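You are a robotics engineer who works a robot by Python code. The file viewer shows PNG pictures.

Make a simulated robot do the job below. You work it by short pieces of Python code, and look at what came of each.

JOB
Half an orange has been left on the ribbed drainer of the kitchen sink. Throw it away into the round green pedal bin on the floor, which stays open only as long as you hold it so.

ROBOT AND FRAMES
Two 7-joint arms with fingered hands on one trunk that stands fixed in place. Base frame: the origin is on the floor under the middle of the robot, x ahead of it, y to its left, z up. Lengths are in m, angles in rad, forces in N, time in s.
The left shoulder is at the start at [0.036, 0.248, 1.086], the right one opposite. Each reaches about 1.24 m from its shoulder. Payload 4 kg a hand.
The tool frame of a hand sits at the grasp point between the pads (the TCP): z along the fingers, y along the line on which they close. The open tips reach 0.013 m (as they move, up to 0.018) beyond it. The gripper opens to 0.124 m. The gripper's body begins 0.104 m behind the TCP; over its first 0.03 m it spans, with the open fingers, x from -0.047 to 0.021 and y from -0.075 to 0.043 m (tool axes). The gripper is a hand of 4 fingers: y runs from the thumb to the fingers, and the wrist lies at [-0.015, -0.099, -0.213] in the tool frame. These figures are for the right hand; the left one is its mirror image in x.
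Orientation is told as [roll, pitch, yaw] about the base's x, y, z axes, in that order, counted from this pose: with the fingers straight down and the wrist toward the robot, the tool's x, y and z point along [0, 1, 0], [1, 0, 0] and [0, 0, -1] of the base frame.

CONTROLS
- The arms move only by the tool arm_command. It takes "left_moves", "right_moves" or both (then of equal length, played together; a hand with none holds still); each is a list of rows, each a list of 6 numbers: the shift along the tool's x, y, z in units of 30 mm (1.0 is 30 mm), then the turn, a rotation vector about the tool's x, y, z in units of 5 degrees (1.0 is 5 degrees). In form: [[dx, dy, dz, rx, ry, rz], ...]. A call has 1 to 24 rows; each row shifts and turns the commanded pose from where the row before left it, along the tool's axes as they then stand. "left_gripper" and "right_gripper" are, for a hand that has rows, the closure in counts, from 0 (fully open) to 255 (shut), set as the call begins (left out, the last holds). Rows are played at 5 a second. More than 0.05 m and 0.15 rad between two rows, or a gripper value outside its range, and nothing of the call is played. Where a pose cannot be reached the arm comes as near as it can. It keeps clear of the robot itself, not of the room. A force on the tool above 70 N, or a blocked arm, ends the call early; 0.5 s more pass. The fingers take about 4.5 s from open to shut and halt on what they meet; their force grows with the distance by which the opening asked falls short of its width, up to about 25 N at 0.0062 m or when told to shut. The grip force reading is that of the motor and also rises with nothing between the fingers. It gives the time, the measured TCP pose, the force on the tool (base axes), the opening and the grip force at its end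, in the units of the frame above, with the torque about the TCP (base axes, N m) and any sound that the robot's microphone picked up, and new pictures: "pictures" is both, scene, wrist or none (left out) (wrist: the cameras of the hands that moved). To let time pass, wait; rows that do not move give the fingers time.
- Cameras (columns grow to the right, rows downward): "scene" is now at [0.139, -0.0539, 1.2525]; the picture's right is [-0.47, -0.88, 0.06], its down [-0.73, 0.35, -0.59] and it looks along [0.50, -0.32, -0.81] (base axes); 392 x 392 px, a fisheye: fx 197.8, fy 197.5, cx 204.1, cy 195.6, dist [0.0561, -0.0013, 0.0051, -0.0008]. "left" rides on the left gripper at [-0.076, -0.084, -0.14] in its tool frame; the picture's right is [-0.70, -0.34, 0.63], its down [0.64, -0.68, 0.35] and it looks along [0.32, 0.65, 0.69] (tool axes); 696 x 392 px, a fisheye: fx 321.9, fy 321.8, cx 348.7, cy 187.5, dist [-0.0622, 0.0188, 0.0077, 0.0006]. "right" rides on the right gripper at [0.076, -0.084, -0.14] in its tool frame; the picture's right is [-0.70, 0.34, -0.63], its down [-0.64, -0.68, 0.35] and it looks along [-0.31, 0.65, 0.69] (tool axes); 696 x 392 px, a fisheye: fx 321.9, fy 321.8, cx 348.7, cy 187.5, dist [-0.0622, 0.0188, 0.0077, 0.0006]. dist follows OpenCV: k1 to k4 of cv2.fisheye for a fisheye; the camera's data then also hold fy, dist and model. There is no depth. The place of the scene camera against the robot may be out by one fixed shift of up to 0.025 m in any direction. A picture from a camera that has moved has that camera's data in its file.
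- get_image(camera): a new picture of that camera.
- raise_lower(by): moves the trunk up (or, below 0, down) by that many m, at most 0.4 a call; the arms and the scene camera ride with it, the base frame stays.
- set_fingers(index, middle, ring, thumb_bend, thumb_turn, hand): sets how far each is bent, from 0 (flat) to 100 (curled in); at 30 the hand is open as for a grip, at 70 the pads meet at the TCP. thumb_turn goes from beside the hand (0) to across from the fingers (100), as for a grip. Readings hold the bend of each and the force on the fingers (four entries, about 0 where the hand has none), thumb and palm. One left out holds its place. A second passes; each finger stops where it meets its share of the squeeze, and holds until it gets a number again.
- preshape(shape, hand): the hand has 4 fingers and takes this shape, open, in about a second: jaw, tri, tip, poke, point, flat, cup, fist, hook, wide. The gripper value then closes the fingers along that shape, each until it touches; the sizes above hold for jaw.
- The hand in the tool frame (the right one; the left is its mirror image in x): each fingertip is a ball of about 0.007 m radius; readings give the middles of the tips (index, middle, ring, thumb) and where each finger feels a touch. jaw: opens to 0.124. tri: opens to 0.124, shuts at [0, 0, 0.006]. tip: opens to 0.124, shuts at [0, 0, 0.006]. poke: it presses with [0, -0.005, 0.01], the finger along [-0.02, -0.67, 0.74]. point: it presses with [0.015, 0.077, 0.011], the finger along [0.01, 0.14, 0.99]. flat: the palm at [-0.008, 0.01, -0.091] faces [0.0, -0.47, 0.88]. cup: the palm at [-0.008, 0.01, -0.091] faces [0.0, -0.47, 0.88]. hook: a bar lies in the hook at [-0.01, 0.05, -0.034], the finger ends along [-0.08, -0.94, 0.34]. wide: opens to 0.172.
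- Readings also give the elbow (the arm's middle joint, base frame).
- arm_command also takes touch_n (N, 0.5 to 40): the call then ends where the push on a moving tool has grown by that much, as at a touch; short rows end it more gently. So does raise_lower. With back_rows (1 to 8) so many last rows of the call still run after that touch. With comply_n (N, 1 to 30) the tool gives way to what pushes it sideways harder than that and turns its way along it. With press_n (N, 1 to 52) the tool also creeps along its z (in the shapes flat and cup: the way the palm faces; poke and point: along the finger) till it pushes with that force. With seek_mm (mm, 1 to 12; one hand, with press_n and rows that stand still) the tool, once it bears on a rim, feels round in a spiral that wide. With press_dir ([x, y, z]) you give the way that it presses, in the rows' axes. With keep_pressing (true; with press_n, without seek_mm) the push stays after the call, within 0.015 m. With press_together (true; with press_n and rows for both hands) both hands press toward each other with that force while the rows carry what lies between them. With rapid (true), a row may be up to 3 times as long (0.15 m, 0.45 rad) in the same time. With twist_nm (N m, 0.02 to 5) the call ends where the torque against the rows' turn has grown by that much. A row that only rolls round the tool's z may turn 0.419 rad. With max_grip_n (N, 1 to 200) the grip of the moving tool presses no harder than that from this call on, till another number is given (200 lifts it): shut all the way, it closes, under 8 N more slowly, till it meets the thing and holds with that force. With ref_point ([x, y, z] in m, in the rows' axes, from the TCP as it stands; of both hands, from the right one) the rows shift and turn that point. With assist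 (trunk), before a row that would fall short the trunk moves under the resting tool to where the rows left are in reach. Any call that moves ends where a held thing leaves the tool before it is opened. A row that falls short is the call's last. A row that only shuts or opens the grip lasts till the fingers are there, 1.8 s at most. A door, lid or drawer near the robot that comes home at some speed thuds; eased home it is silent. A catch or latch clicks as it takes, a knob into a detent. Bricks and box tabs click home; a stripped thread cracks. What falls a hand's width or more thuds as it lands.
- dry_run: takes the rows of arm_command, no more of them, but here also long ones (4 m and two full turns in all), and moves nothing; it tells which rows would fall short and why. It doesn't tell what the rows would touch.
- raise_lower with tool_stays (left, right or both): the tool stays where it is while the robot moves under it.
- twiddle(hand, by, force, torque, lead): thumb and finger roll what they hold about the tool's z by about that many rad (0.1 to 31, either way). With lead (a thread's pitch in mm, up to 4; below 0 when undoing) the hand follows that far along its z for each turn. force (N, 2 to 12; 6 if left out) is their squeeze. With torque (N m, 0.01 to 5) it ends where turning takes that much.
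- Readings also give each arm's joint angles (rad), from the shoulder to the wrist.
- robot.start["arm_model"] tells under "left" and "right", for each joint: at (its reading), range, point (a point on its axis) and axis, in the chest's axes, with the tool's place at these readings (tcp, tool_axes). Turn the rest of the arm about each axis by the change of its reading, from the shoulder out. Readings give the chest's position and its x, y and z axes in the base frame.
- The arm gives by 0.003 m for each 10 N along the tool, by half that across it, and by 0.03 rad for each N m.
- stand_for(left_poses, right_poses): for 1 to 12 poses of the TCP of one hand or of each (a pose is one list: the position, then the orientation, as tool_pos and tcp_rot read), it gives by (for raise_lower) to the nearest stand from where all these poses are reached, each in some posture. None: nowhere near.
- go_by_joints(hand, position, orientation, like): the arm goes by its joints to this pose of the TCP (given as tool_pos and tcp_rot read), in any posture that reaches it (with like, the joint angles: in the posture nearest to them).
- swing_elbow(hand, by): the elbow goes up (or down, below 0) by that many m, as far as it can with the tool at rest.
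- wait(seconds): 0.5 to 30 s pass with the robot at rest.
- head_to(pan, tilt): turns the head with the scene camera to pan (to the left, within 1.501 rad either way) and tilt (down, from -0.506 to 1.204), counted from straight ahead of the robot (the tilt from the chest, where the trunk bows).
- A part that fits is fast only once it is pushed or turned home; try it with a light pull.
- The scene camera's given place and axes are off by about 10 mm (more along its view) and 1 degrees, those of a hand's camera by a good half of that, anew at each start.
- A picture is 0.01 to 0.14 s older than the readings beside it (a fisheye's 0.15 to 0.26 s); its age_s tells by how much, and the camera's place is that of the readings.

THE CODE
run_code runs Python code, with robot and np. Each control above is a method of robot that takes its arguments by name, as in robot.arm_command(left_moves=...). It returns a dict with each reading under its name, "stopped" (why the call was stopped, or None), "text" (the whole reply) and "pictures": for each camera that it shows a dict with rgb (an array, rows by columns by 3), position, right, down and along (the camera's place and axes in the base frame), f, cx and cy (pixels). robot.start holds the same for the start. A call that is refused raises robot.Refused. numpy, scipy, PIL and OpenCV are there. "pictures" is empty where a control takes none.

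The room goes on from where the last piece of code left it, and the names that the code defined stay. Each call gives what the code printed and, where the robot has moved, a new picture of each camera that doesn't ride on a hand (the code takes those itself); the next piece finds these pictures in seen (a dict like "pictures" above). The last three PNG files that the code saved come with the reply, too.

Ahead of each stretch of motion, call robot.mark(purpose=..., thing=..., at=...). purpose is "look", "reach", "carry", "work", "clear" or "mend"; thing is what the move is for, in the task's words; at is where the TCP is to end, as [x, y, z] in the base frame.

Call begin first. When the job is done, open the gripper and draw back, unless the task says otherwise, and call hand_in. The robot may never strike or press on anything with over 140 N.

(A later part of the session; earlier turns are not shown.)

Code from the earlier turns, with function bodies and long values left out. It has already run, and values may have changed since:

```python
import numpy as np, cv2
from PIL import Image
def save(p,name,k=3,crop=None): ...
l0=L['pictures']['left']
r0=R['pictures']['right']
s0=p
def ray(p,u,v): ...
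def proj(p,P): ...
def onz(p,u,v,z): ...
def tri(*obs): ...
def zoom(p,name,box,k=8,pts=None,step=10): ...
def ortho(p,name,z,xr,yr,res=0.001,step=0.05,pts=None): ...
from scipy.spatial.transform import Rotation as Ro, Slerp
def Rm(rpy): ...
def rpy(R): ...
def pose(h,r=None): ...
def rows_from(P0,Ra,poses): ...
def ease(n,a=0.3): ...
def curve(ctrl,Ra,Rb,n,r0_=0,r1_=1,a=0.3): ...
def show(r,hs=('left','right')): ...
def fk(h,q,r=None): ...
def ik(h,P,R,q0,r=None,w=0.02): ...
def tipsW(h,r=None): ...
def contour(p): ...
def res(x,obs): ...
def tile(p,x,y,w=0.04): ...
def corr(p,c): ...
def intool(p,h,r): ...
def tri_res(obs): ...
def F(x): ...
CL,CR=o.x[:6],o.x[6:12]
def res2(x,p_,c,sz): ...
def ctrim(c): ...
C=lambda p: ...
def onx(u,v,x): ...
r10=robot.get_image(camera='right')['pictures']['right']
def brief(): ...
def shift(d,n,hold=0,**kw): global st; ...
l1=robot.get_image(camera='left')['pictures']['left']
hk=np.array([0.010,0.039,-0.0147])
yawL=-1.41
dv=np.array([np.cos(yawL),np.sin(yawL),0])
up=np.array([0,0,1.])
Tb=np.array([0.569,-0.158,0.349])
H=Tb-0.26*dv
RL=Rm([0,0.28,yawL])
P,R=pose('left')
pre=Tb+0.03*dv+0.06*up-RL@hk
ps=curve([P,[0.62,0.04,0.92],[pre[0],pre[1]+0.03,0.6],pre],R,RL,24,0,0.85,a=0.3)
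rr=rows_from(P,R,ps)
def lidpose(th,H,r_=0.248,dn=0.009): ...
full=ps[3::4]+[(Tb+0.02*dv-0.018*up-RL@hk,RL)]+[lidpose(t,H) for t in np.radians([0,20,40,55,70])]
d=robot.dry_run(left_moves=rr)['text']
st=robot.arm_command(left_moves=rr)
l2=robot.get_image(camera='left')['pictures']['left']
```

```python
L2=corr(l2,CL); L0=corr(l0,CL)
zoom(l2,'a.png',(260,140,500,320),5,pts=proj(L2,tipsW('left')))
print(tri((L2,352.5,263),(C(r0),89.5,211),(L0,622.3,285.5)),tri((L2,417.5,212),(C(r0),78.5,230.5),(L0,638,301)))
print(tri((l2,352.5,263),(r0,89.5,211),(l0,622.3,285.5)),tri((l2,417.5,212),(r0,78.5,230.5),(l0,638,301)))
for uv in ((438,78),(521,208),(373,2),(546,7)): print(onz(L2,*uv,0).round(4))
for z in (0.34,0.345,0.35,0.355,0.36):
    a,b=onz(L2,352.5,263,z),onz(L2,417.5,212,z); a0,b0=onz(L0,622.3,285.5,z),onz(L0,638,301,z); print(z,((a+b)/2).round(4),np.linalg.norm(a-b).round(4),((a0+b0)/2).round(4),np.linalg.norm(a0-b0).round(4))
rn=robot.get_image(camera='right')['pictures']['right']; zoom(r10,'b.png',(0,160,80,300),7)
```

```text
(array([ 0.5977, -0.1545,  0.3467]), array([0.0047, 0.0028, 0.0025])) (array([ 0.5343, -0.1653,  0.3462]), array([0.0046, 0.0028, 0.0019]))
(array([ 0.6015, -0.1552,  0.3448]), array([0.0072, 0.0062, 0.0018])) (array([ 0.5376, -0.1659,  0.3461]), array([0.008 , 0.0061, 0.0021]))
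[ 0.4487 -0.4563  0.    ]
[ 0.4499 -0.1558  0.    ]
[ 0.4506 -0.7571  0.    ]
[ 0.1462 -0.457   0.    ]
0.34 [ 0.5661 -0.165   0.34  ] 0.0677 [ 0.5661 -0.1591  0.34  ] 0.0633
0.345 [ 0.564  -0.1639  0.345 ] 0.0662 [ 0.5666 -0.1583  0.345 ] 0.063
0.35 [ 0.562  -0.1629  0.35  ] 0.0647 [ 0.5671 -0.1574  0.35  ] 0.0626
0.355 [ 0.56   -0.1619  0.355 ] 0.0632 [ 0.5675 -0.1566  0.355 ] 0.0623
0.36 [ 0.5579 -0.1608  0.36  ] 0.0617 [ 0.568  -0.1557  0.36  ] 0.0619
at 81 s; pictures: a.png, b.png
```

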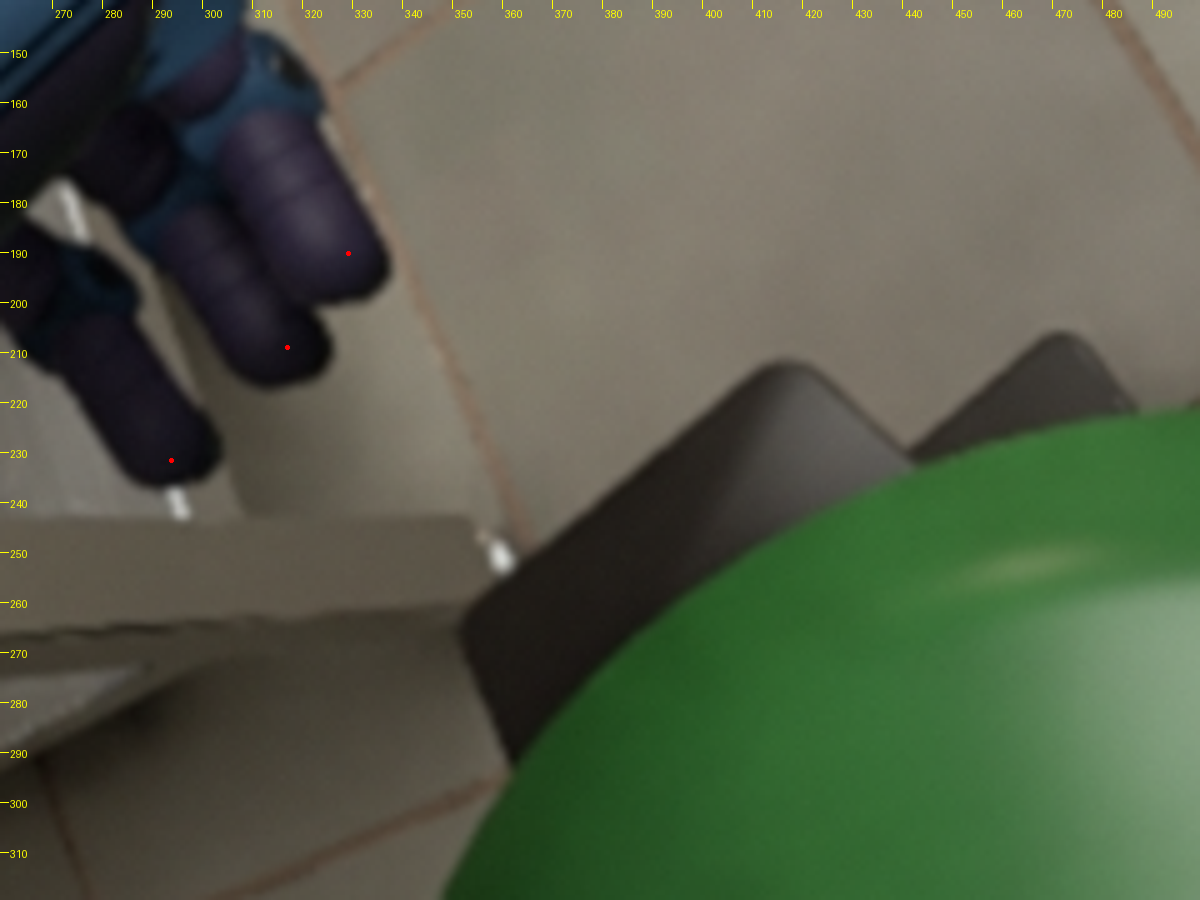

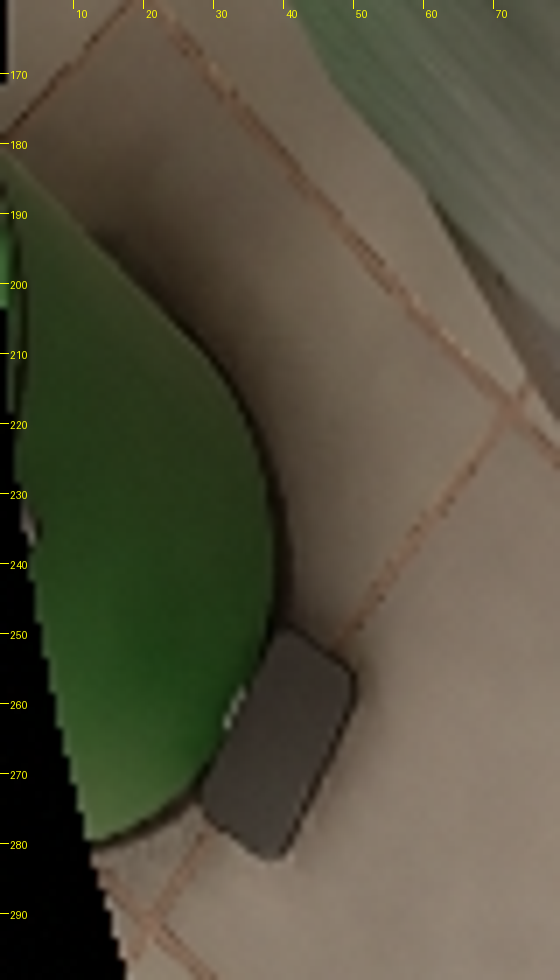

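```python
hk=np.array([0.0097,0.0366,-0.016]); Tb=np.array([0.563,-0.1632,0.348])
P,R=pose('left')
at_=lambda o,z: Tb+o*dv+z*up-RL@hk
ps=curve([P,at_(0.026,0.0),at_(0.024,-0.024),at_(-0.003,-0.024)],R,RL,10,a=0.35)
st=robot.arm_command(left_moves=rows_from(P,R,ps)); print(st['stopped'],st['left_ft_force'],st['left_finger forces'],tipsW('left').round(4))
if not st['stopped'] and max(st['left_finger forces'])<0.5:
    P,R=pose('left')
    ps=curve([P,at_(-0.012,-0.024),at_(-0.012,-0.018),at_(-0.012,0.002)],R,RL,9,a=0.1)
    st=robot.arm_command(left_moves=rows_from(P,R,ps),touch_n=2)
show(st,['left']); print(tipsW('left').round(4))
l3=robot.get_image(camera='left')['pictures']['left']; save(l3,'l.png',2)
```

```text
None [-0.1, -0.3, 0.2] [0.0, 0.1, 0.0, 0.1, 0.0, 0.0] [[ 0.5461 -0.1684  0.3255]
 [ 0.5637 -0.1667  0.3168]
 [ 0.5806 -0.1593  0.325 ]
 [ 0.5037 -0.2136  0.3463]]
t 85.0 stopped None
  left tool_pos [0.5457, -0.1119, 0.3413]
  left tcp_rot [-0.002, 0.282, -1.402]
  left ft_force [-0.3, 1.6, -0.2]
  left torque [0.05, 0.03, -0.01]
  left finger_gap 0.04
  left grip_force 0.1
  left bend [57.0, 51.0, 56.0, 100.0, 14.0]
  left finger forces [1.0, 0.1, 0.0, 0.0, 0.0, 0.1]
  left fingertips [[-0.0089, 0.038, -0.0169], [0.0095, 0.0418, -0.0089], [0.0274, 0.035, -0.0155], [-0.0571, 0.069, -0.0476]]
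  left joint angles [0.904, 0.286, -1.548, 1.471, 0.869, -0.951, -0.148]
  left elbow [0.3942, 0.3594, 0.7239]
  left_touch: [[-0.0079, 0.0431, -0.0245], -, -, -]
  right_touch: [[0.0148, 0.0684, 0.0055], [-0.0069, 0.0703, 0.0081], -, [0.009, 0.0079, 0.0088]]
  left joints allow a turn about the tool's z of: [2.967, -2.094]
  trunk travel left (down, up): [-0.249, 0.229]
  chest position: [0.0021, -0.003, 1.0906]
  chest axes: [[0.9914, 0.0005, -0.1312], [0.0, 1.0, 0.0036], [0.1312, -0.0036, 0.9913]]
  head pan, tilt: [-0.492, 0.82]
[[ 0.5439 -0.154   0.347 ]
 [ 0.5622 -0.1523  0.3382]
 [ 0.5791 -0.1447  0.3464]
 [ 0.5029 -0.1999  0.3679]]
at 85 s; pictures: scene, l.png
```

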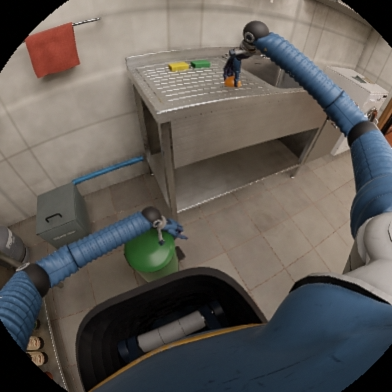

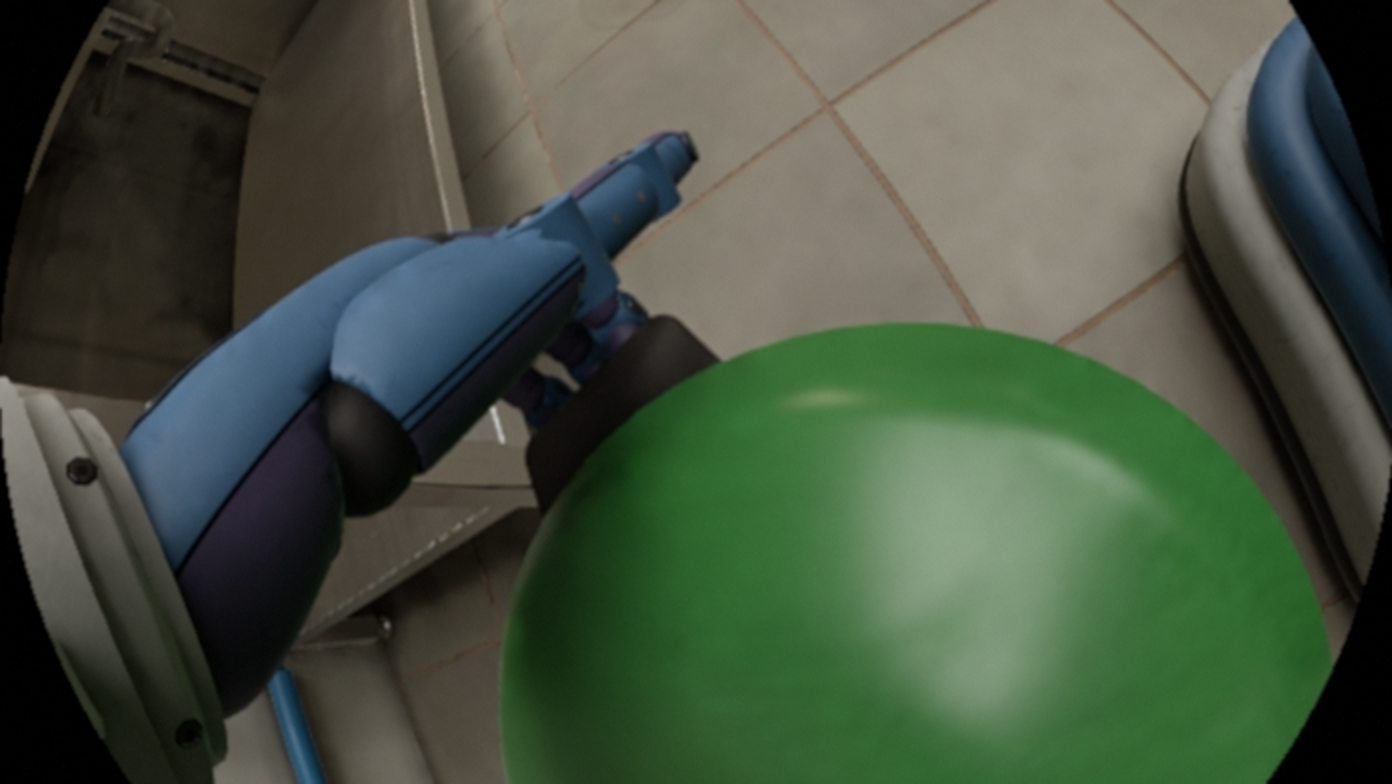

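```python
L3=corr(l3,CL)
a,b=onz(L3,263,222,0.358),onz(L3,333,157,0.358); print('tab',a,b,np.linalg.norm(a-b))
P,R=pose('left'); hp=P+R@hk; print('overlap',((a+b)/2-hp)@dv)
H=Tb-0.261*dv; H[2]=0.347
H=H+np.cross(up,dv)*((hp-H)@np.cross(up,dv))
r_now=(hp-H)@dv; th0=np.arcsin((hp[2]-H[2]+0.009)/r_now); print(r_now,np.degrees(th0))
def lid(th): return lidpose(th,H,r_now-0.004*np.clip((np.degrees(th)-8)/25,0,1))
ps=[lid(th0+(np.radians(56)-th0)*e) for e in ease(16,0.3)]
robot.mark(purpose='work',thing='lid of the green pedal bin',at=[float(x) for x in lid(np.radians(70))[0]])
st=robot.arm_command(left_moves=rows_from(P,R,ps)); show(st,['left'])
l4=robot.get_image(camera='left')['pictures']['left']; save(l4,'l.png',2)
zoom(robot.get_image(camera='scene')['pictures']['scene'],'c.png',(70,160,210,300),7)
```

```text
tab [ 0.59046564 -0.15596159  0.358     ] [ 0.52839586 -0.16348176  0.358     ] 0.06252368433615985
overlap 0.00988089887771555
0.24711419525831488 1.9629363504320372
t 88.7 stopped None
  left tool_pos [0.5319, -0.0156, 0.5233]
  left tcp_rot [-0.002, -0.215, -1.412]
  left ft_force [-0.5, -0.5, 1.0]
  left torque [0.02, 0.02, -0.01]
  left finger_gap 0.04
  left grip_force 0.0
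  left bend [57.0, 51.0, 56.0, 100.0, 14.0]
  left finger forces [0.6, 0.1, 0.8, 0.0, 0.1, 0.0]
  left fingertips [[-0.0071, 0.038, -0.0171], [0.0095, 0.0418, -0.0089], [0.0274, 0.035, -0.0155], [-0.0571, 0.069, -0.0476]]
  left joint angles [0.901, 0.719, -1.396, 1.95, 1.14, -0.614, -0.339]
  left elbow [0.3316, 0.5623, 0.7971]
  left_touch: [[-0.0064, 0.0322, -0.0184], -, [0.0271, 0.0296, -0.0154], -]
  right_touch: [[0.0151, 0.0687, 0.0054], [-0.0069, 0.0699, 0.0073], -, [0.009, 0.0078, 0.0089]]
  left joints allow a turn about the tool's z of: [3.665, -2.443]
  trunk travel left (down, up): [-0.249, 0.229]
  chest position: [0.0016, -0.0032, 1.0904]
  chest axes: [[0.9914, 0.0003, -0.1305], [0.0, 1.0, 0.0021], [0.1305, -0.0021, 0.9914]]
  head pan, tilt: [-0.492, 0.82]
at 89 s; pictures: scene, l.png, c.png
```

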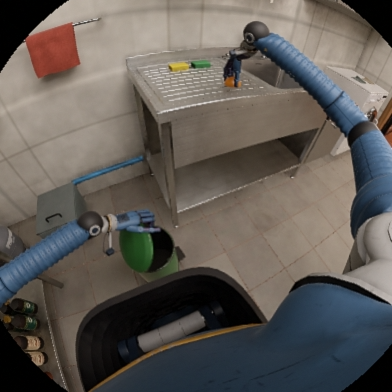

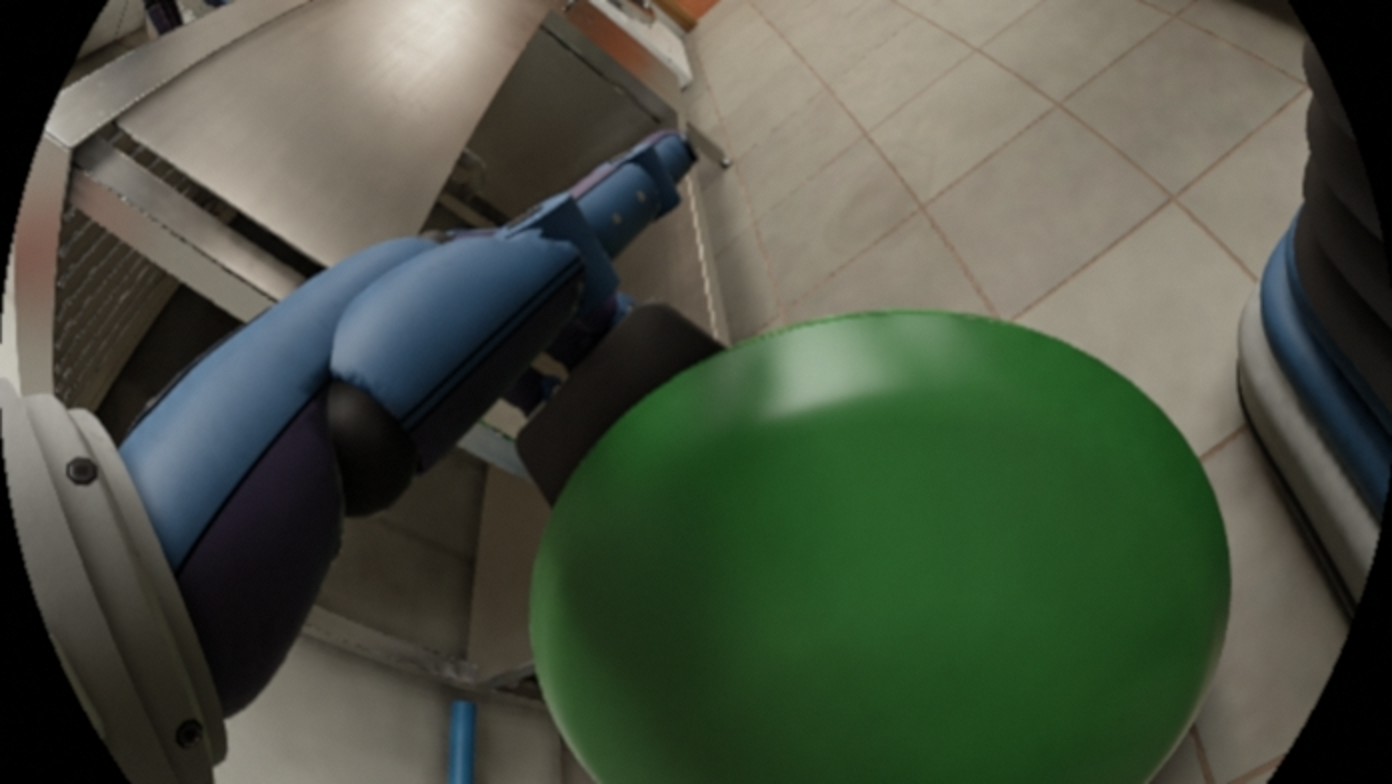

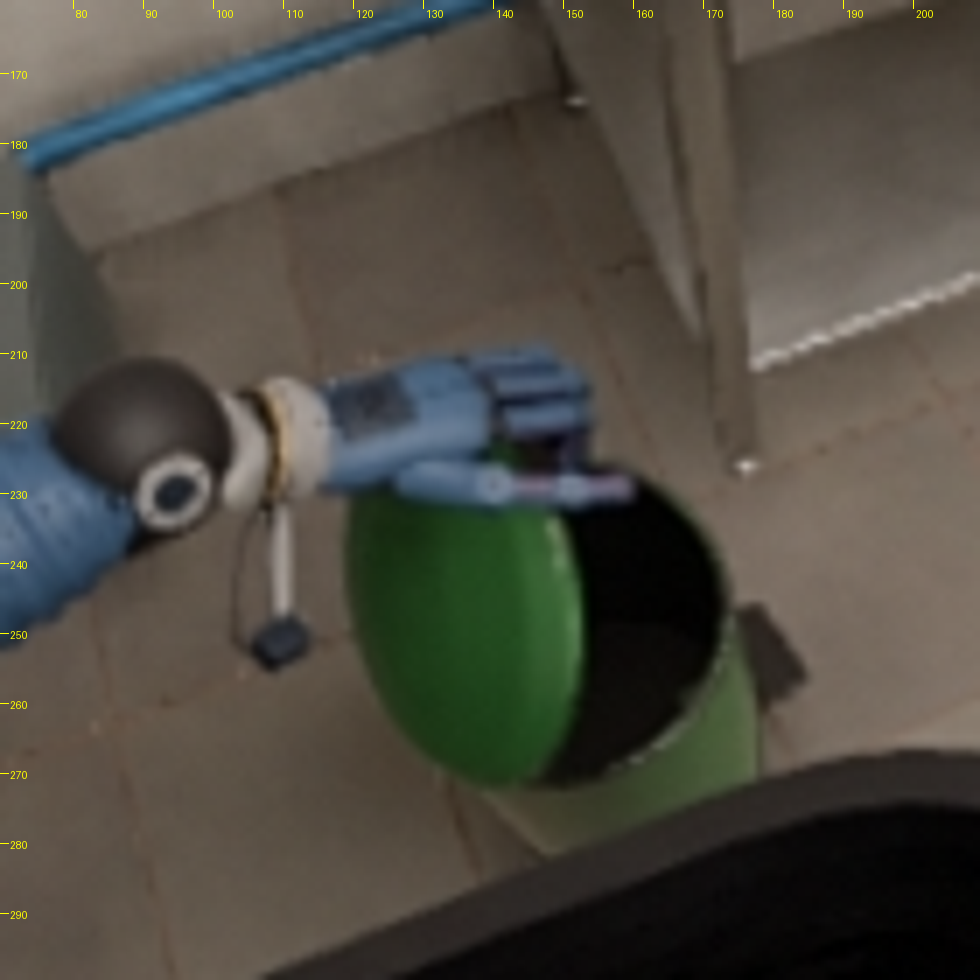

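```python
ps=[lid(np.radians(56+14*e)) for e in ease(7,0.15)]
st=robot.arm_command(left_moves=rows_from(*lid(np.radians(56)),ps),touch_n=3.5); show(st,['left'])
l5=robot.get_image(camera='left')['pictures']['left']; save(l5,'l.png',1.5)
ot=np.array([0.006,0.039,0.010]); BC=np.array([0.541,-0.021,0.345])
P,R=pose('right'); O=P+R@ot
def carry(o,n=34):
    RB=Rm(o); ab=BC+0.035*dv+0.06*up
    c=curve([O,O+[-0.12,0.01,0.04],[0.58,-0.49,0.96],[0.56,-0.38,0.72],[0.555,-0.2,0.47],ab+[0.005,-0.05,0.025],ab],R,RB,n,0.1,0.9,a=0.25)
    return [(x-S@ot,S) for x,S in c],RB
for o in ([0.3,-0.1,0.6],[0.3,-0.05,0.45],[0.25,-0.1,0.5],[0.35,0,0.3]):
    ps,RB=carry(o); end=(BC+0.012*dv-0.05*up-RB@ot,RB)
    print(o,robot.dry_run(right_moves=rows_from(P,R,ps[1::2]+[end]))['text'])
    print('  wrist',(end[0]+RB@[-0.015,-0.099,-0.213]).round(3),'cam',(end[0]+RB@[0.076,-0.084,-0.14]).round(3), np.linalg.norm(np.array(rows_from(P,R,ps))[:,:3],axis=1).max()*0.03)
```

```text
t 91.0 stopped stopped in row 4 (left hand): the arm was blocked (forearm on something outside); the commanded pose is now the measured one
  left tool_pos [0.5269, -0.0207, 0.5374]
  left tcp_rot [0.004, -0.256, -1.427]
  left ft_force [0.7, -0.3, -0.5]
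  left torque [0.01, 0.03, 0.0]
  left finger_gap 0.04
  left grip_force 0.0
  left bend [57.0, 51.0, 56.0, 100.0, 14.0]
  left finger forces [0.3, 0.0, 0.1, 0.1, 0.0, 0.1]
  left fingertips [[-0.008, 0.0378, -0.0168], [0.0095, 0.0418, -0.0089], [0.0281, 0.0358, -0.016], [-0.0571, 0.069, -0.0476]]
  left joint angles [0.897, 0.726, -1.386, 1.97, 1.168, -0.588, -0.365]
  left elbow [0.3294, 0.5669, 0.7971]
  right_touch: [[0.0151, 0.0689, 0.0061], [-0.0087, 0.0703, 0.0084], -, [0.0093, 0.0074, 0.0086]]
  left joints allow a turn about the tool's z of: [3.84, -2.269]
  the left forearm leant on something, up to 79 N
  trunk travel left (down, up): [-0.249, 0.229]
  chest position: [0.0018, -0.0032, 1.0902]
  chest axes: [[0.9914, 0.0011, -0.1309], [-0.0008, 1.0, 0.0026], [0.131, -0.0024, 0.9914]]
  head pan, tilt: [-0.492, 0.82]
  hardest press of base, trunk or arm so far: 78 N
  stops so far: 1
  stopped in row 4 (left hand): the arm was blocked (forearm on something outside); the commanded pose is now the measured one
[0.3, -0.1, 0.6] every row is in reach
right fingertips at the last pose, as now bent (base frame): [[0.566, -0.007, 0.31], [0.58, -0.025, 0.299], [0.603, -0.034, 0.304], [0.512, -0.049, 0.297]]
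  wrist [ 0.461 -0.193  0.487] cam [ 0.416 -0.093  0.446] 0.0332518336944712
[0.3, -0.05, 0.45] every row is in reach
right fingertips at the last pose, as now bent (base frame): [[0.57, -0.01, 0.308], [0.581, -0.03, 0.297], [0.603, -0.043, 0.302], [0.51, -0.044, 0.298]]
  wrist [ 0.447 -0.175  0.495] cam [ 0.415 -0.07   0.453] 0.03325318862508444
[0.25, -0.1, 0.5] every row is in reach
right fingertips at the last pose, as now bent (base frame): [[0.568, -0.009, 0.309], [0.581, -0.028, 0.3], [0.603, -0.04, 0.306], [0.511, -0.046, 0.296]]
  wrist [ 0.44  -0.175  0.491] cam [ 0.407 -0.072  0.445] 0.03327980865317487
[0.35, 0, 0.3] every row is in reach
right fingertips at the last pose, as now bent (base frame): [[0.574, -0.015, 0.307], [0.581, -0.036, 0.294], [0.601, -0.052, 0.297], [0.509, -0.039, 0.3]]
  wrist [ 0.44  -0.166  0.497] cam [ 0.421 -0.056  0.46 ] 0.03329795055280877
at 91 s; hardest press of base, trunk or arm so far: 78 N; pictures: scene, l.png
```

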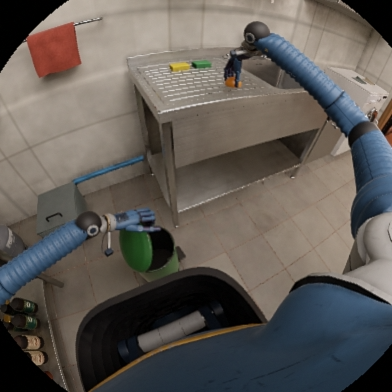

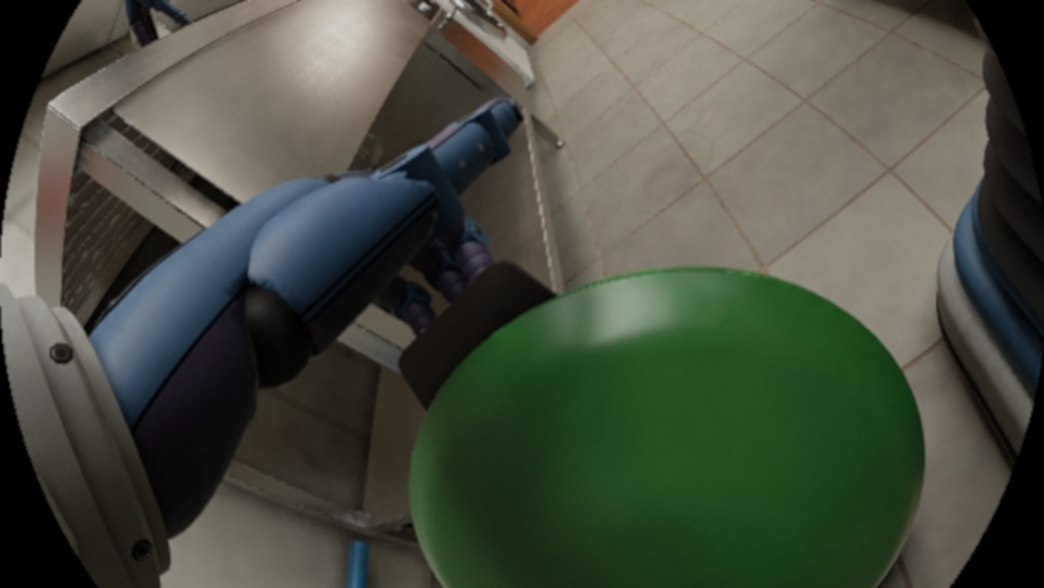

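```python
P,R=pose('left'); hp=P+R@hk; e_=hp-H
print('r',np.hypot(e_@dv,e_[2]),'ang',np.degrees(np.arctan2(e_[2],e_@dv)),'lat',e_@np.cross(up,dv))
sn=robot.get_image(camera='scene')['pictures']['scene']
print('leg foot',onz(s0,62,285.5,0).round(3))
for z in (0.15,0.2): print('shelf edge',[onz(s0,u,v,z).round(3) for u,v in ((43,281),(50,330),(62,380))])
Image.fromarray(np.hstack([cv2.resize(x['rgb'][190:392,0:110],None,fx=5,fy=5,interpolation=cv2.INTER_CUBIC) for x in (s0,sn)])).save('m.png')
a,b,pts=fk('left',st['left_joint angles']); Sh,E,W=pts[1],pts[3],pts[5]; print(Sh.round(3),E.round(3),W.round(3))
ax=(W-Sh)/np.linalg.norm(W-Sh)
for ang in range(-90,91,15): print(ang,(Sh+Ro.from_rotvec(ax*np.radians(ang)).apply(E-Sh)).round(3))
```

```text
r 0.26007421219067767 ang 55.831856841622766 lat -0.004902771906297578
leg foot [ 0.666  0.653 -0.   ]
shelf edge [array([0.674, 0.701, 0.15 ]), array([0.374, 0.713, 0.15 ]), array([0.094, 0.728, 0.15 ])]
shelf edge [array([0.65 , 0.666, 0.2  ]), array([0.363, 0.678, 0.2  ]), array([0.096, 0.692, 0.2  ])]
[0.036 0.248 1.087] [0.328 0.566 0.796] [0.516 0.13  0.722]
-90 [0.056 0.128 0.58 ]
-75 [0.072 0.229 0.567]
-60 [0.102 0.327 0.576]
-45 [0.147 0.415 0.606]
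-30 [0.202 0.488 0.655]
-15 [0.264 0.539 0.72 ]
0 [0.328 0.566 0.796]
15 [0.391 0.567 0.878]
30 [0.447 0.542 0.96 ]
45 [0.494 0.493 1.038]
60 [0.527 0.422 1.105]
75 [0.545 0.335 1.157]
90 [0.547 0.237 1.191]
at 91 s; hardest press of base, trunk or arm so far: 78 N; pictures: m.png
```

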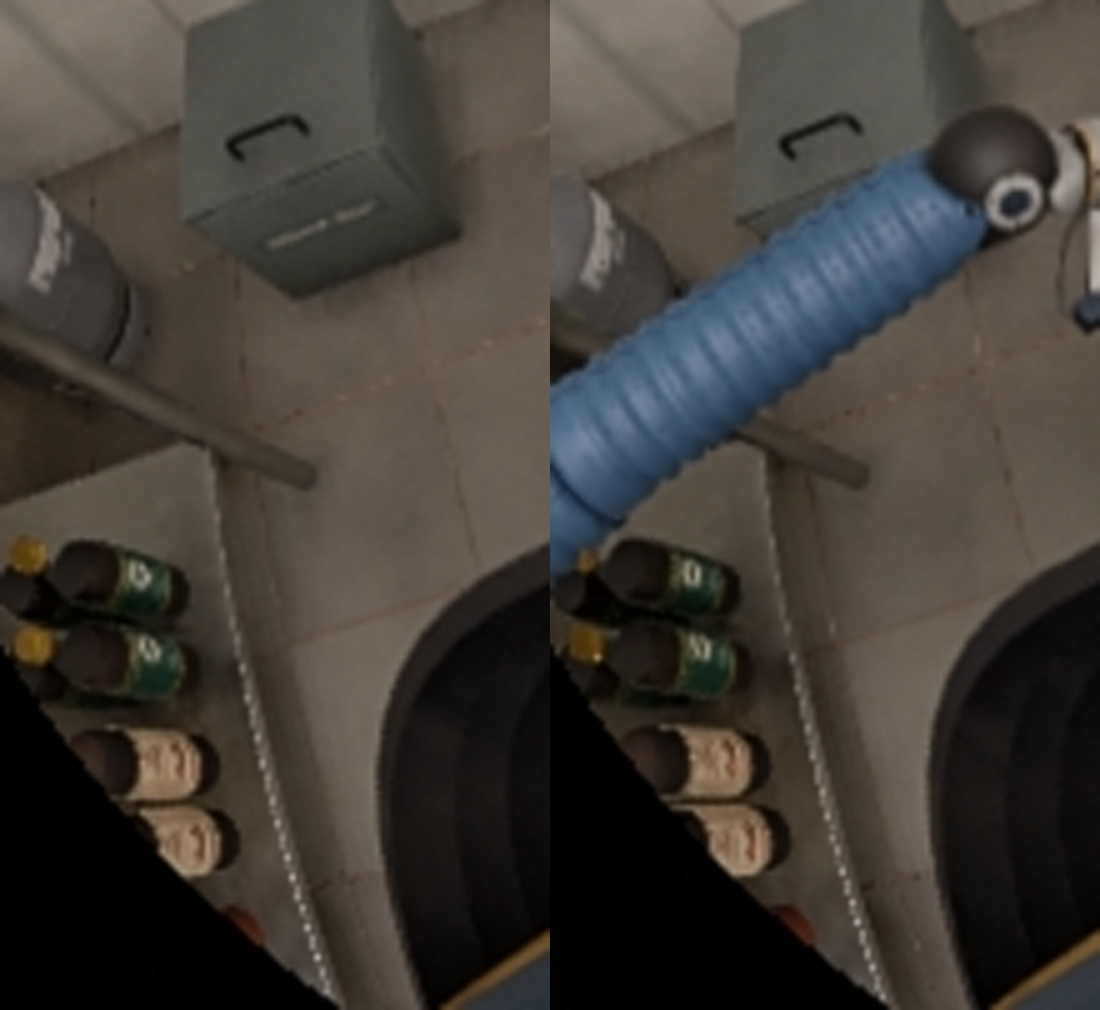

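```python
def lid2(th,pitch,r_=0.246):
    p_=H+(r_*np.cos(th)+0.009*np.sin(th))*dv+(r_*np.sin(th)-0.009*np.cos(th))*up
    Rk=Rm([0,pitch,yawL]); return p_-Rk@hk,Rk
def elbows(h,ps):
    q=np.array(st[h+'_joint angles']); a,b,pts=fk(h,q); P,R=pose(h); out=[pts[3]]
    for X,Y in ps:
        q,e=ik(h,X+(a-P),b@R.T@Y,q); out.append(fk(h,q)[2][3])
    return np.array(out).round(3)
P,R=pose('left'); Q,S=lid2(np.radians(57),-0.08)
ps=[(x-s_@hk,s_) for x,s_ in curve([P+R@hk,Q+S@hk],R,S,5,a=0.4)]
el=elbows('left',ps); print(el)
assert np.all(np.diff(el[:,1])<=0)
robot.mark(purpose='mend',thing='lid of the green pedal bin',at=[float(x) for x in Q])
st=robot.arm_command(left_moves=rows_from(P,R,ps)); show(st,['left'])
if not st['stopped'] and sum(st['left_finger forces'][:3])>0.7:
    st=robot.swing_elbow(hand='left',by=-0.17); show(st,['left'])
l6=robot.get_image(camera='left')['pictures']['left']; save(l6,'l.png',1.5)
```

```text
[[0.328 0.566 0.796]
 [0.33  0.565 0.796]
 [0.335 0.561 0.796]
 [0.34  0.556 0.797]
 [0.346 0.551 0.798]
 [0.348 0.549 0.798]]
t 92.6 stopped None
  left tool_pos [0.5297, -0.0134, 0.5303]
  left tcp_rot [0.003, -0.079, -1.409]
  left ft_force [0.1, -1.7, -0.2]
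  left torque [0.05, 0.0, 0.01]
  left finger_gap 0.04
  left grip_force 0.0
  left bend [57.0, 51.0, 56.0, 100.0, 14.0]
  left finger forces [0.0, 0.0, 0.5, 0.0, 0.0, 0.1]
  left fingertips [[-0.0072, 0.0381, -0.0169], [0.0095, 0.0418, -0.0089], [0.0278, 0.0357, -0.0153], [-0.0571, 0.069, -0.0476]]
  left joint angles [0.935, 0.686, -1.4, 1.969, 1.049, -0.777, -0.216]
  left elbow [0.3492, 0.5503, 0.7973]
  left_touch: [-, -, [0.0278, 0.0309, -0.0195], -]
  right_touch: [[0.0144, 0.0693, 0.0043], [-0.007, 0.0707, 0.0085], -, [0.0094, 0.0076, 0.01]]
  left joints allow a turn about the tool's z of: [3.316, -2.269]
  trunk travel left (down, up): [-0.249, 0.229]
  chest position: [0.0017, -0.0032, 1.0903]
  chest axes: [[0.9914, 0.0002, -0.1307], [0.0, 1.0, 0.0022], [0.1307, -0.0021, 0.9914]]
  head pan, tilt: [-0.492, 0.82]
  hardest press of base, trunk or arm so far: 78 N
  stops so far: 1
at 93 s; hardest press of base, trunk or arm so far: 78 N; pictures: scene, l.png
```

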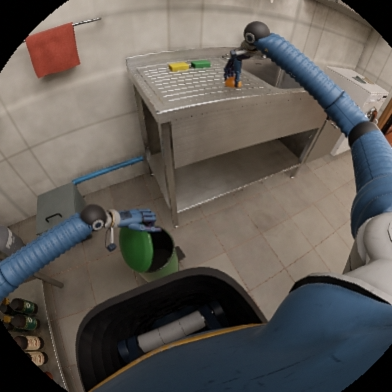

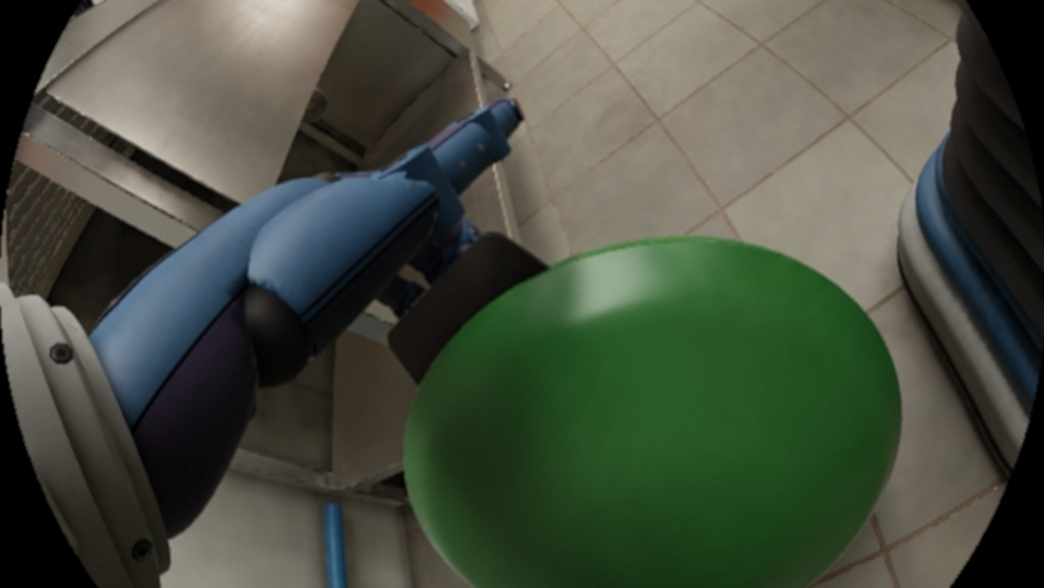

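```python
st=robot.swing_elbow(hand='left',by=-0.17); show(st,['left'])
P,R=pose('left'); e_=P+R@hk-H; print('r',np.hypot(e_@dv,e_[2]),'ang',np.degrees(np.arctan2(e_[2],e_@dv)))
ps=[lid2(np.radians(57+12*e),-0.08+0.06*e) for e in ease(7,0.15)]
print(elbows('left',ps))
```

```text
t 94.5 stopped None
  left tool_pos [0.5298, -0.013, 0.5304]
  left tcp_rot [0.001, -0.079, -1.409]
  left ft_force [-0.4, -0.1, -0.8]
  left torque [0.02, 0.01, -0.04]
  left finger_gap 0.0398
  left grip_force 0.3
  left bend [57.0, 51.0, 56.0, 100.0, 14.0]
  left finger forces [0.0, 0.1, 0.6, 0.1, 0.1, 0.1]
  left fingertips [[-0.0072, 0.0381, -0.0169], [0.0095, 0.0418, -0.0089], [0.0281, 0.0364, -0.016], [-0.0571, 0.069, -0.0476]]
  left joint angles [0.415, 0.438, -0.73, 1.967, 0.922, -1.23, -0.572]
  left elbow [0.1993, 0.4494, 0.6353]
  left_touch: [-, -, [0.028, 0.0315, -0.0205], -]
  right_touch: [[0.0151, 0.0689, 0.0048], [-0.0068, 0.0695, 0.0073], -, [0.0086, 0.0074, 0.0085]]
  trunk travel left (down, up): [-0.249, 0.229]
  chest position: [0.0001, -0.0042, 1.0923]
  chest axes: [[0.9915, 0.0004, -0.1299], [0.0, 1.0, 0.0029], [0.1299, -0.0029, 0.9915]]
  head pan, tilt: [-0.492, 0.82]
  hardest press of base, trunk or arm so far: 78 N
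  stops so far: 1
r 0.24748535559211957 ang 54.80673081317247
[[0.198 0.445 0.636]
 [0.198 0.45  0.638]
 [0.198 0.455 0.64 ]
 [0.199 0.46  0.643]
 [0.199 0.465 0.646]
 [0.199 0.471 0.648]
 [0.199 0.476 0.651]
 [0.199 0.48  0.653]]
at 94 s; hardest press of base, trunk or arm so far: 78 N; pictures: scene
```

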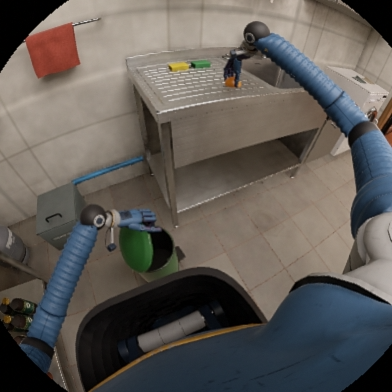

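```python
robot.mark(purpose='work',thing='lid of the green pedal bin',at=[float(x) for x in ps[-1][0]])
st=robot.arm_command(left_moves=rows_from(P,R,ps),touch_n=3.5); show(st,['left'])
l7=robot.get_image(camera='left')['pictures']['left']
psr,RB=carry([0.3,-0.05,0.45]); end=(BC+0.012*dv-0.05*up-RB@ot,RB)
el=elbows('right',psr+[end]); print(el[::3])
zoom(l5,'a.png',(0,0,696,392),2,pts=proj(l5,np.vstack([el*[1,1,0],el*[1,1,0.5],el])),step=50)
ortho(l5,'b.png',0,(-0.5,0.9),(-1.6,0),0.002,step=0.1,pts=el)
save(l7,'l.png',1.5)
```

```text
t 97.2 stopped None
  left tool_pos [0.523, 0.0335, 0.555]
  left tcp_rot [0.0, -0.019, -1.405]
  left ft_force [0.5, -0.3, 0.3]
  left torque [-0.01, 0.02, -0.01]
  left finger_gap 0.04
  left grip_force 0.2
  left bend [57.0, 51.0, 56.0, 100.0, 14.0]
  left finger forces [0.0, 0.0, 0.7, 0.0, 0.0, 0.0]
  left fingertips [[-0.0072, 0.0381, -0.0169], [0.0095, 0.0418, -0.0089], [0.0285, 0.0359, -0.0152], [-0.0571, 0.069, -0.0476]]
  left joint angles [0.428, 0.513, -0.705, 2.04, 0.949, -1.3, -0.532]
  left elbow [0.1993, 0.4827, 0.6514]
  left_touch: [-, -, [0.0278, 0.0304, -0.0143], -]
  right_touch: [[0.0147, 0.0685, 0.0042], [-0.0078, 0.0698, 0.0082], -, [0.0088, 0.0084, 0.0085]]
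  left joints allow a turn about the tool's z of: [3.316, -1.396]
  trunk travel left (down, up): [-0.249, 0.229]
  chest position: [0.0002, -0.0037, 1.0922]
  chest axes: [[0.9915, 0.0003, -0.1301], [0.0, 1.0, 0.0024], [0.1301, -0.0024, 0.9915]]
  head pan, tilt: [-0.492, 0.82]
  hardest press of base, trunk or arm so far: 78 N
  stops so far: 1
[[ 0.272 -0.703  0.994]
 [ 0.342 -0.67   1.084]
 [ 0.294 -0.699  1.127]
 [ 0.216 -0.737  1.118]
 [ 0.172 -0.752  1.099]
 [ 0.156 -0.756  1.079]
 [ 0.167 -0.752  1.057]
 [ 0.199 -0.74   1.028]
 [ 0.206 -0.719  0.945]
 [ 0.238 -0.684  0.886]
 [ 0.263 -0.639  0.829]
 [ 0.25  -0.608  0.779]]
at 97 s; hardest press of base, trunk or arm so far: 78 N; pictures: scene, a.png, b.png, l.png
```

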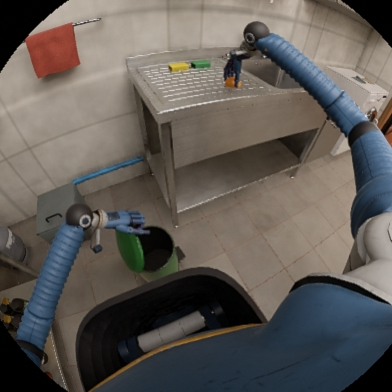

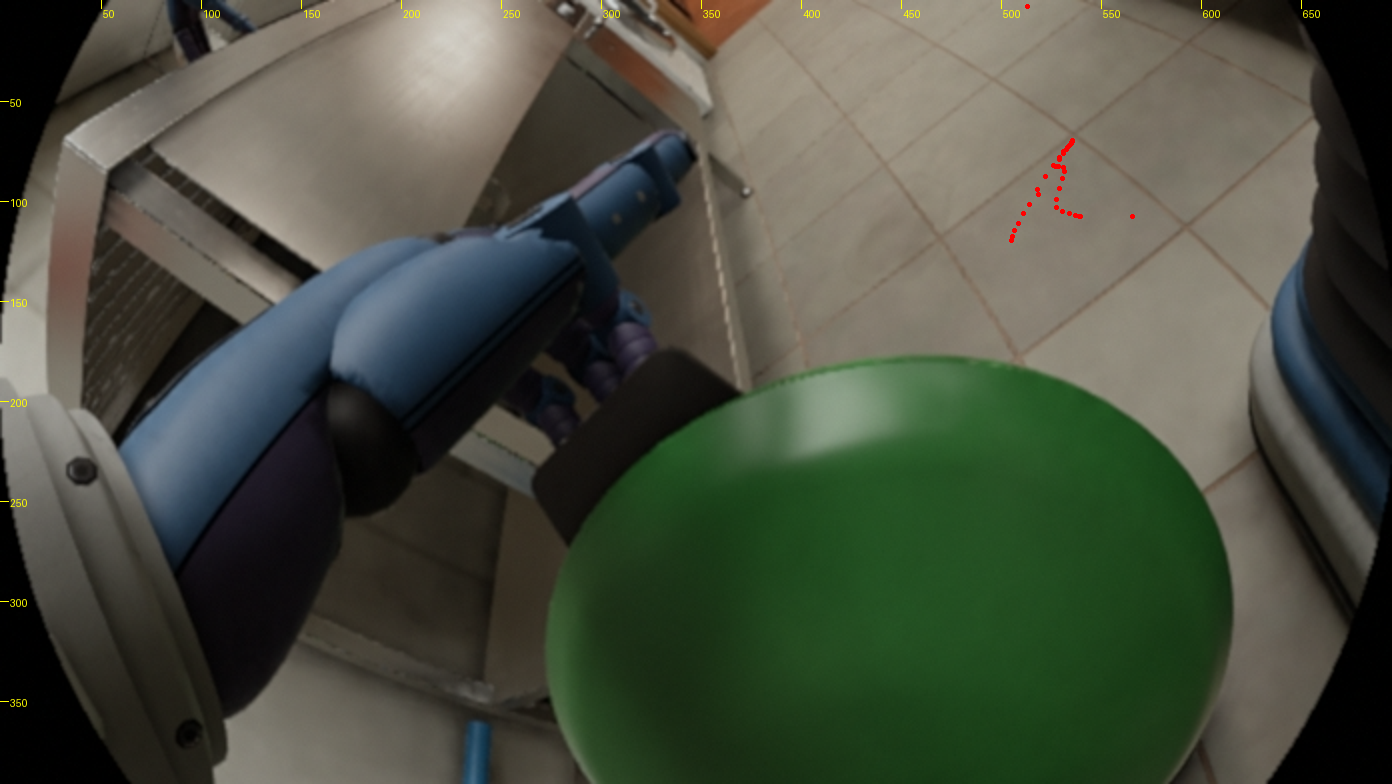

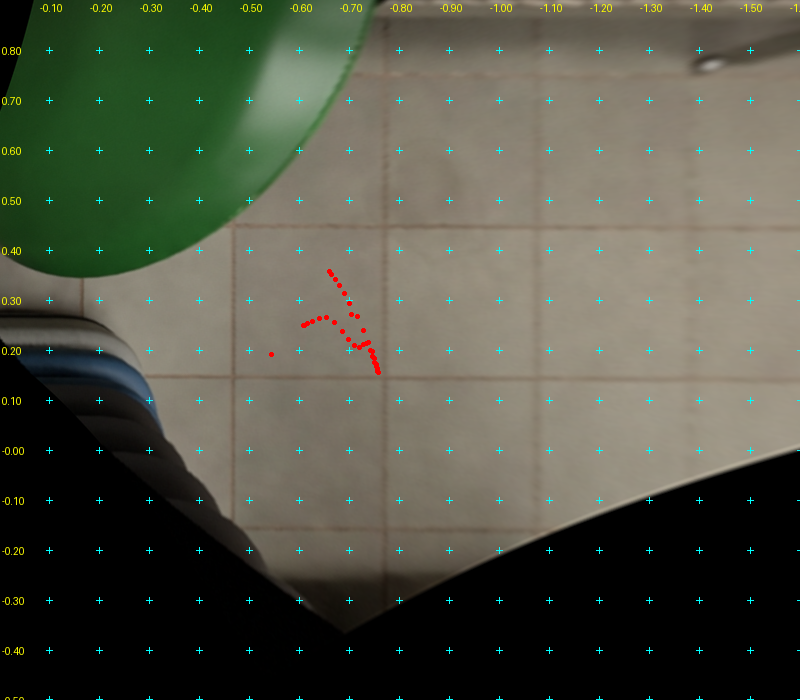

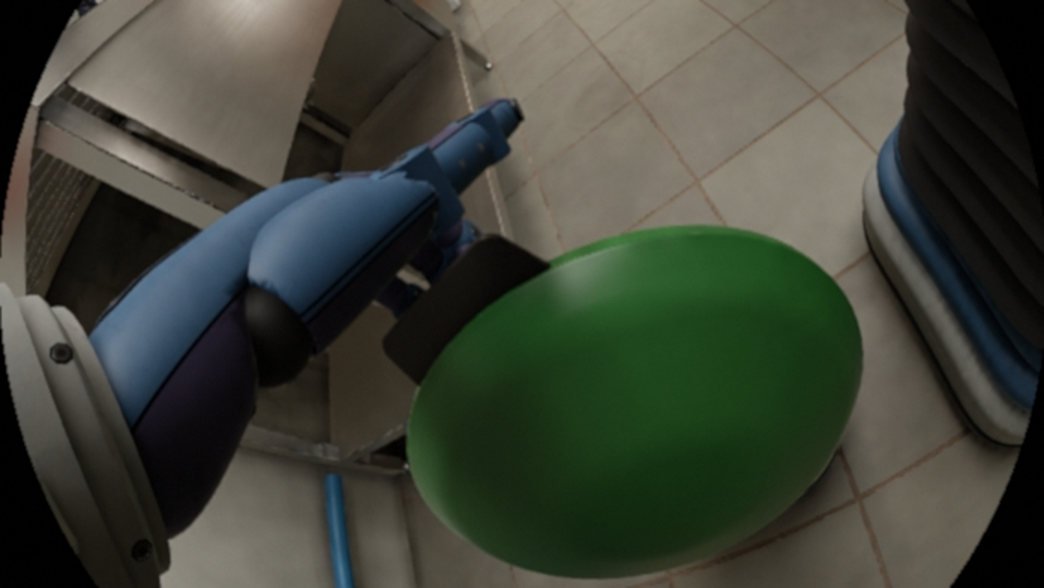

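```python
P,R=pose('right'); O=P+R@ot
psr,RB=carry([0.3,-0.05,0.45],24); rr=rows_from(P,R,psr)
print(np.linalg.norm(np.array(rr)[:,:3],axis=1).max()*0.03)
fr=np.array([x+S@[-0.01,0.10,0.02] for x,S in psr]); print(fr.round(3)[::2])
assert not np.any((fr[:,0]>0.69)&(fr[:,2]<0.908))
d=robot.dry_run(right_moves=rr)['text']; print(d); assert d.startswith('every')
end=(BC+0.012*dv-0.05*up-RB@ot,RB)
robot.mark(purpose='carry',thing='half an orange',at=[float(x) for x in end[0]])
st=robot.arm_command(right_moves=rr); show(st,['right']); print(st['left_finger forces'],st['left_tool_pos'])
r21=robot.get_image(camera='right')['pictures']['right']
circ=np.array([BC+0.115*np.array([np.cos(t),np.sin(t),0]) for t in np.linspace(0,6.283,40)])
zoom(r21,'r.png',(0,0,696,392),2,pts=proj(C(r21),circ),step=50)
zoom(robot.get_image(camera='scene')['pictures']['scene'],'c.png',(90,170,250,310),6)
```

```text
0.047034554930601005
[[ 0.868 -0.574  0.915]
 [ 0.824 -0.569  0.929]
 [ 0.747 -0.549  0.941]
 [ 0.671 -0.502  0.914]
 [ 0.639 -0.451  0.839]
 [ 0.628 -0.402  0.757]
 [ 0.623 -0.35   0.675]
 [ 0.62  -0.293  0.597]
 [ 0.618 -0.23   0.524]
 [ 0.615 -0.158  0.46 ]
 [ 0.611 -0.087  0.417]
 [ 0.608 -0.045  0.397]]
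every row is in reach
right fingertips at the last pose, as now bent (base frame): [[0.575, -0.035, 0.417], [0.586, -0.055, 0.405], [0.608, -0.068, 0.41], [0.515, -0.068, 0.407]]
t 102.9 stopped None
  right tool_pos [0.5161, -0.0825, 0.4117]
  right tcp_rot [0.295, -0.049, 0.453]
  right ft_force [-0.5, -1.2, -1.3]
  right torque [0.0, 0.02, -0.02]
  right finger_gap 0.0544
  right grip_force 14.8
  right bend [28.0, 28.0, 20.0, 41.0, 97.0]
  right finger forces [6.8, 7.6, 0.1, 0.0, 15.1, 0.1]
  right fingertips [[0.0155, 0.0736, 0.0032], [-0.0084, 0.0735, 0.0073], [-0.0278, 0.088, -0.0031], [0.01, 0.0037, 0.0081]]
  right joint angles [0.489, 0.773, -1.121, 1.922, -2.74, 0.674, -2.327]
  right elbow [0.1911, -0.5891, 0.723]
  left_touch: [-, -, [0.0268, 0.029, -0.0149], -]
  right_touch: [[0.0149, 0.0686, 0.0051], [-0.0084, 0.0699, 0.0081], -, [0.0089, 0.0081, 0.0088]]
  right joints allow a turn about the tool's z of: [0.175, -0.524]
  trunk travel left (down, up): [-0.249, 0.229]
  chest position: [-0.0009, -0.0008, 1.0905]
  chest axes: [[0.9915, 0.0002, -0.1298], [-0.0001, 1.0, 0.0008], [0.1298, -0.0008, 0.9915]]
  head pan, tilt: [-0.492, 0.82]
  hardest press of base, trunk or arm so far: 78 N
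  stops so far: 1
[0.1, 0.1, 0.4, 0.0, 0.0, 0.0] [0.5229, 0.0337, 0.555]
at 103 s; hardest press of base, trunk or arm so far: 78 N; pictures: scene, r.png, c.png
```

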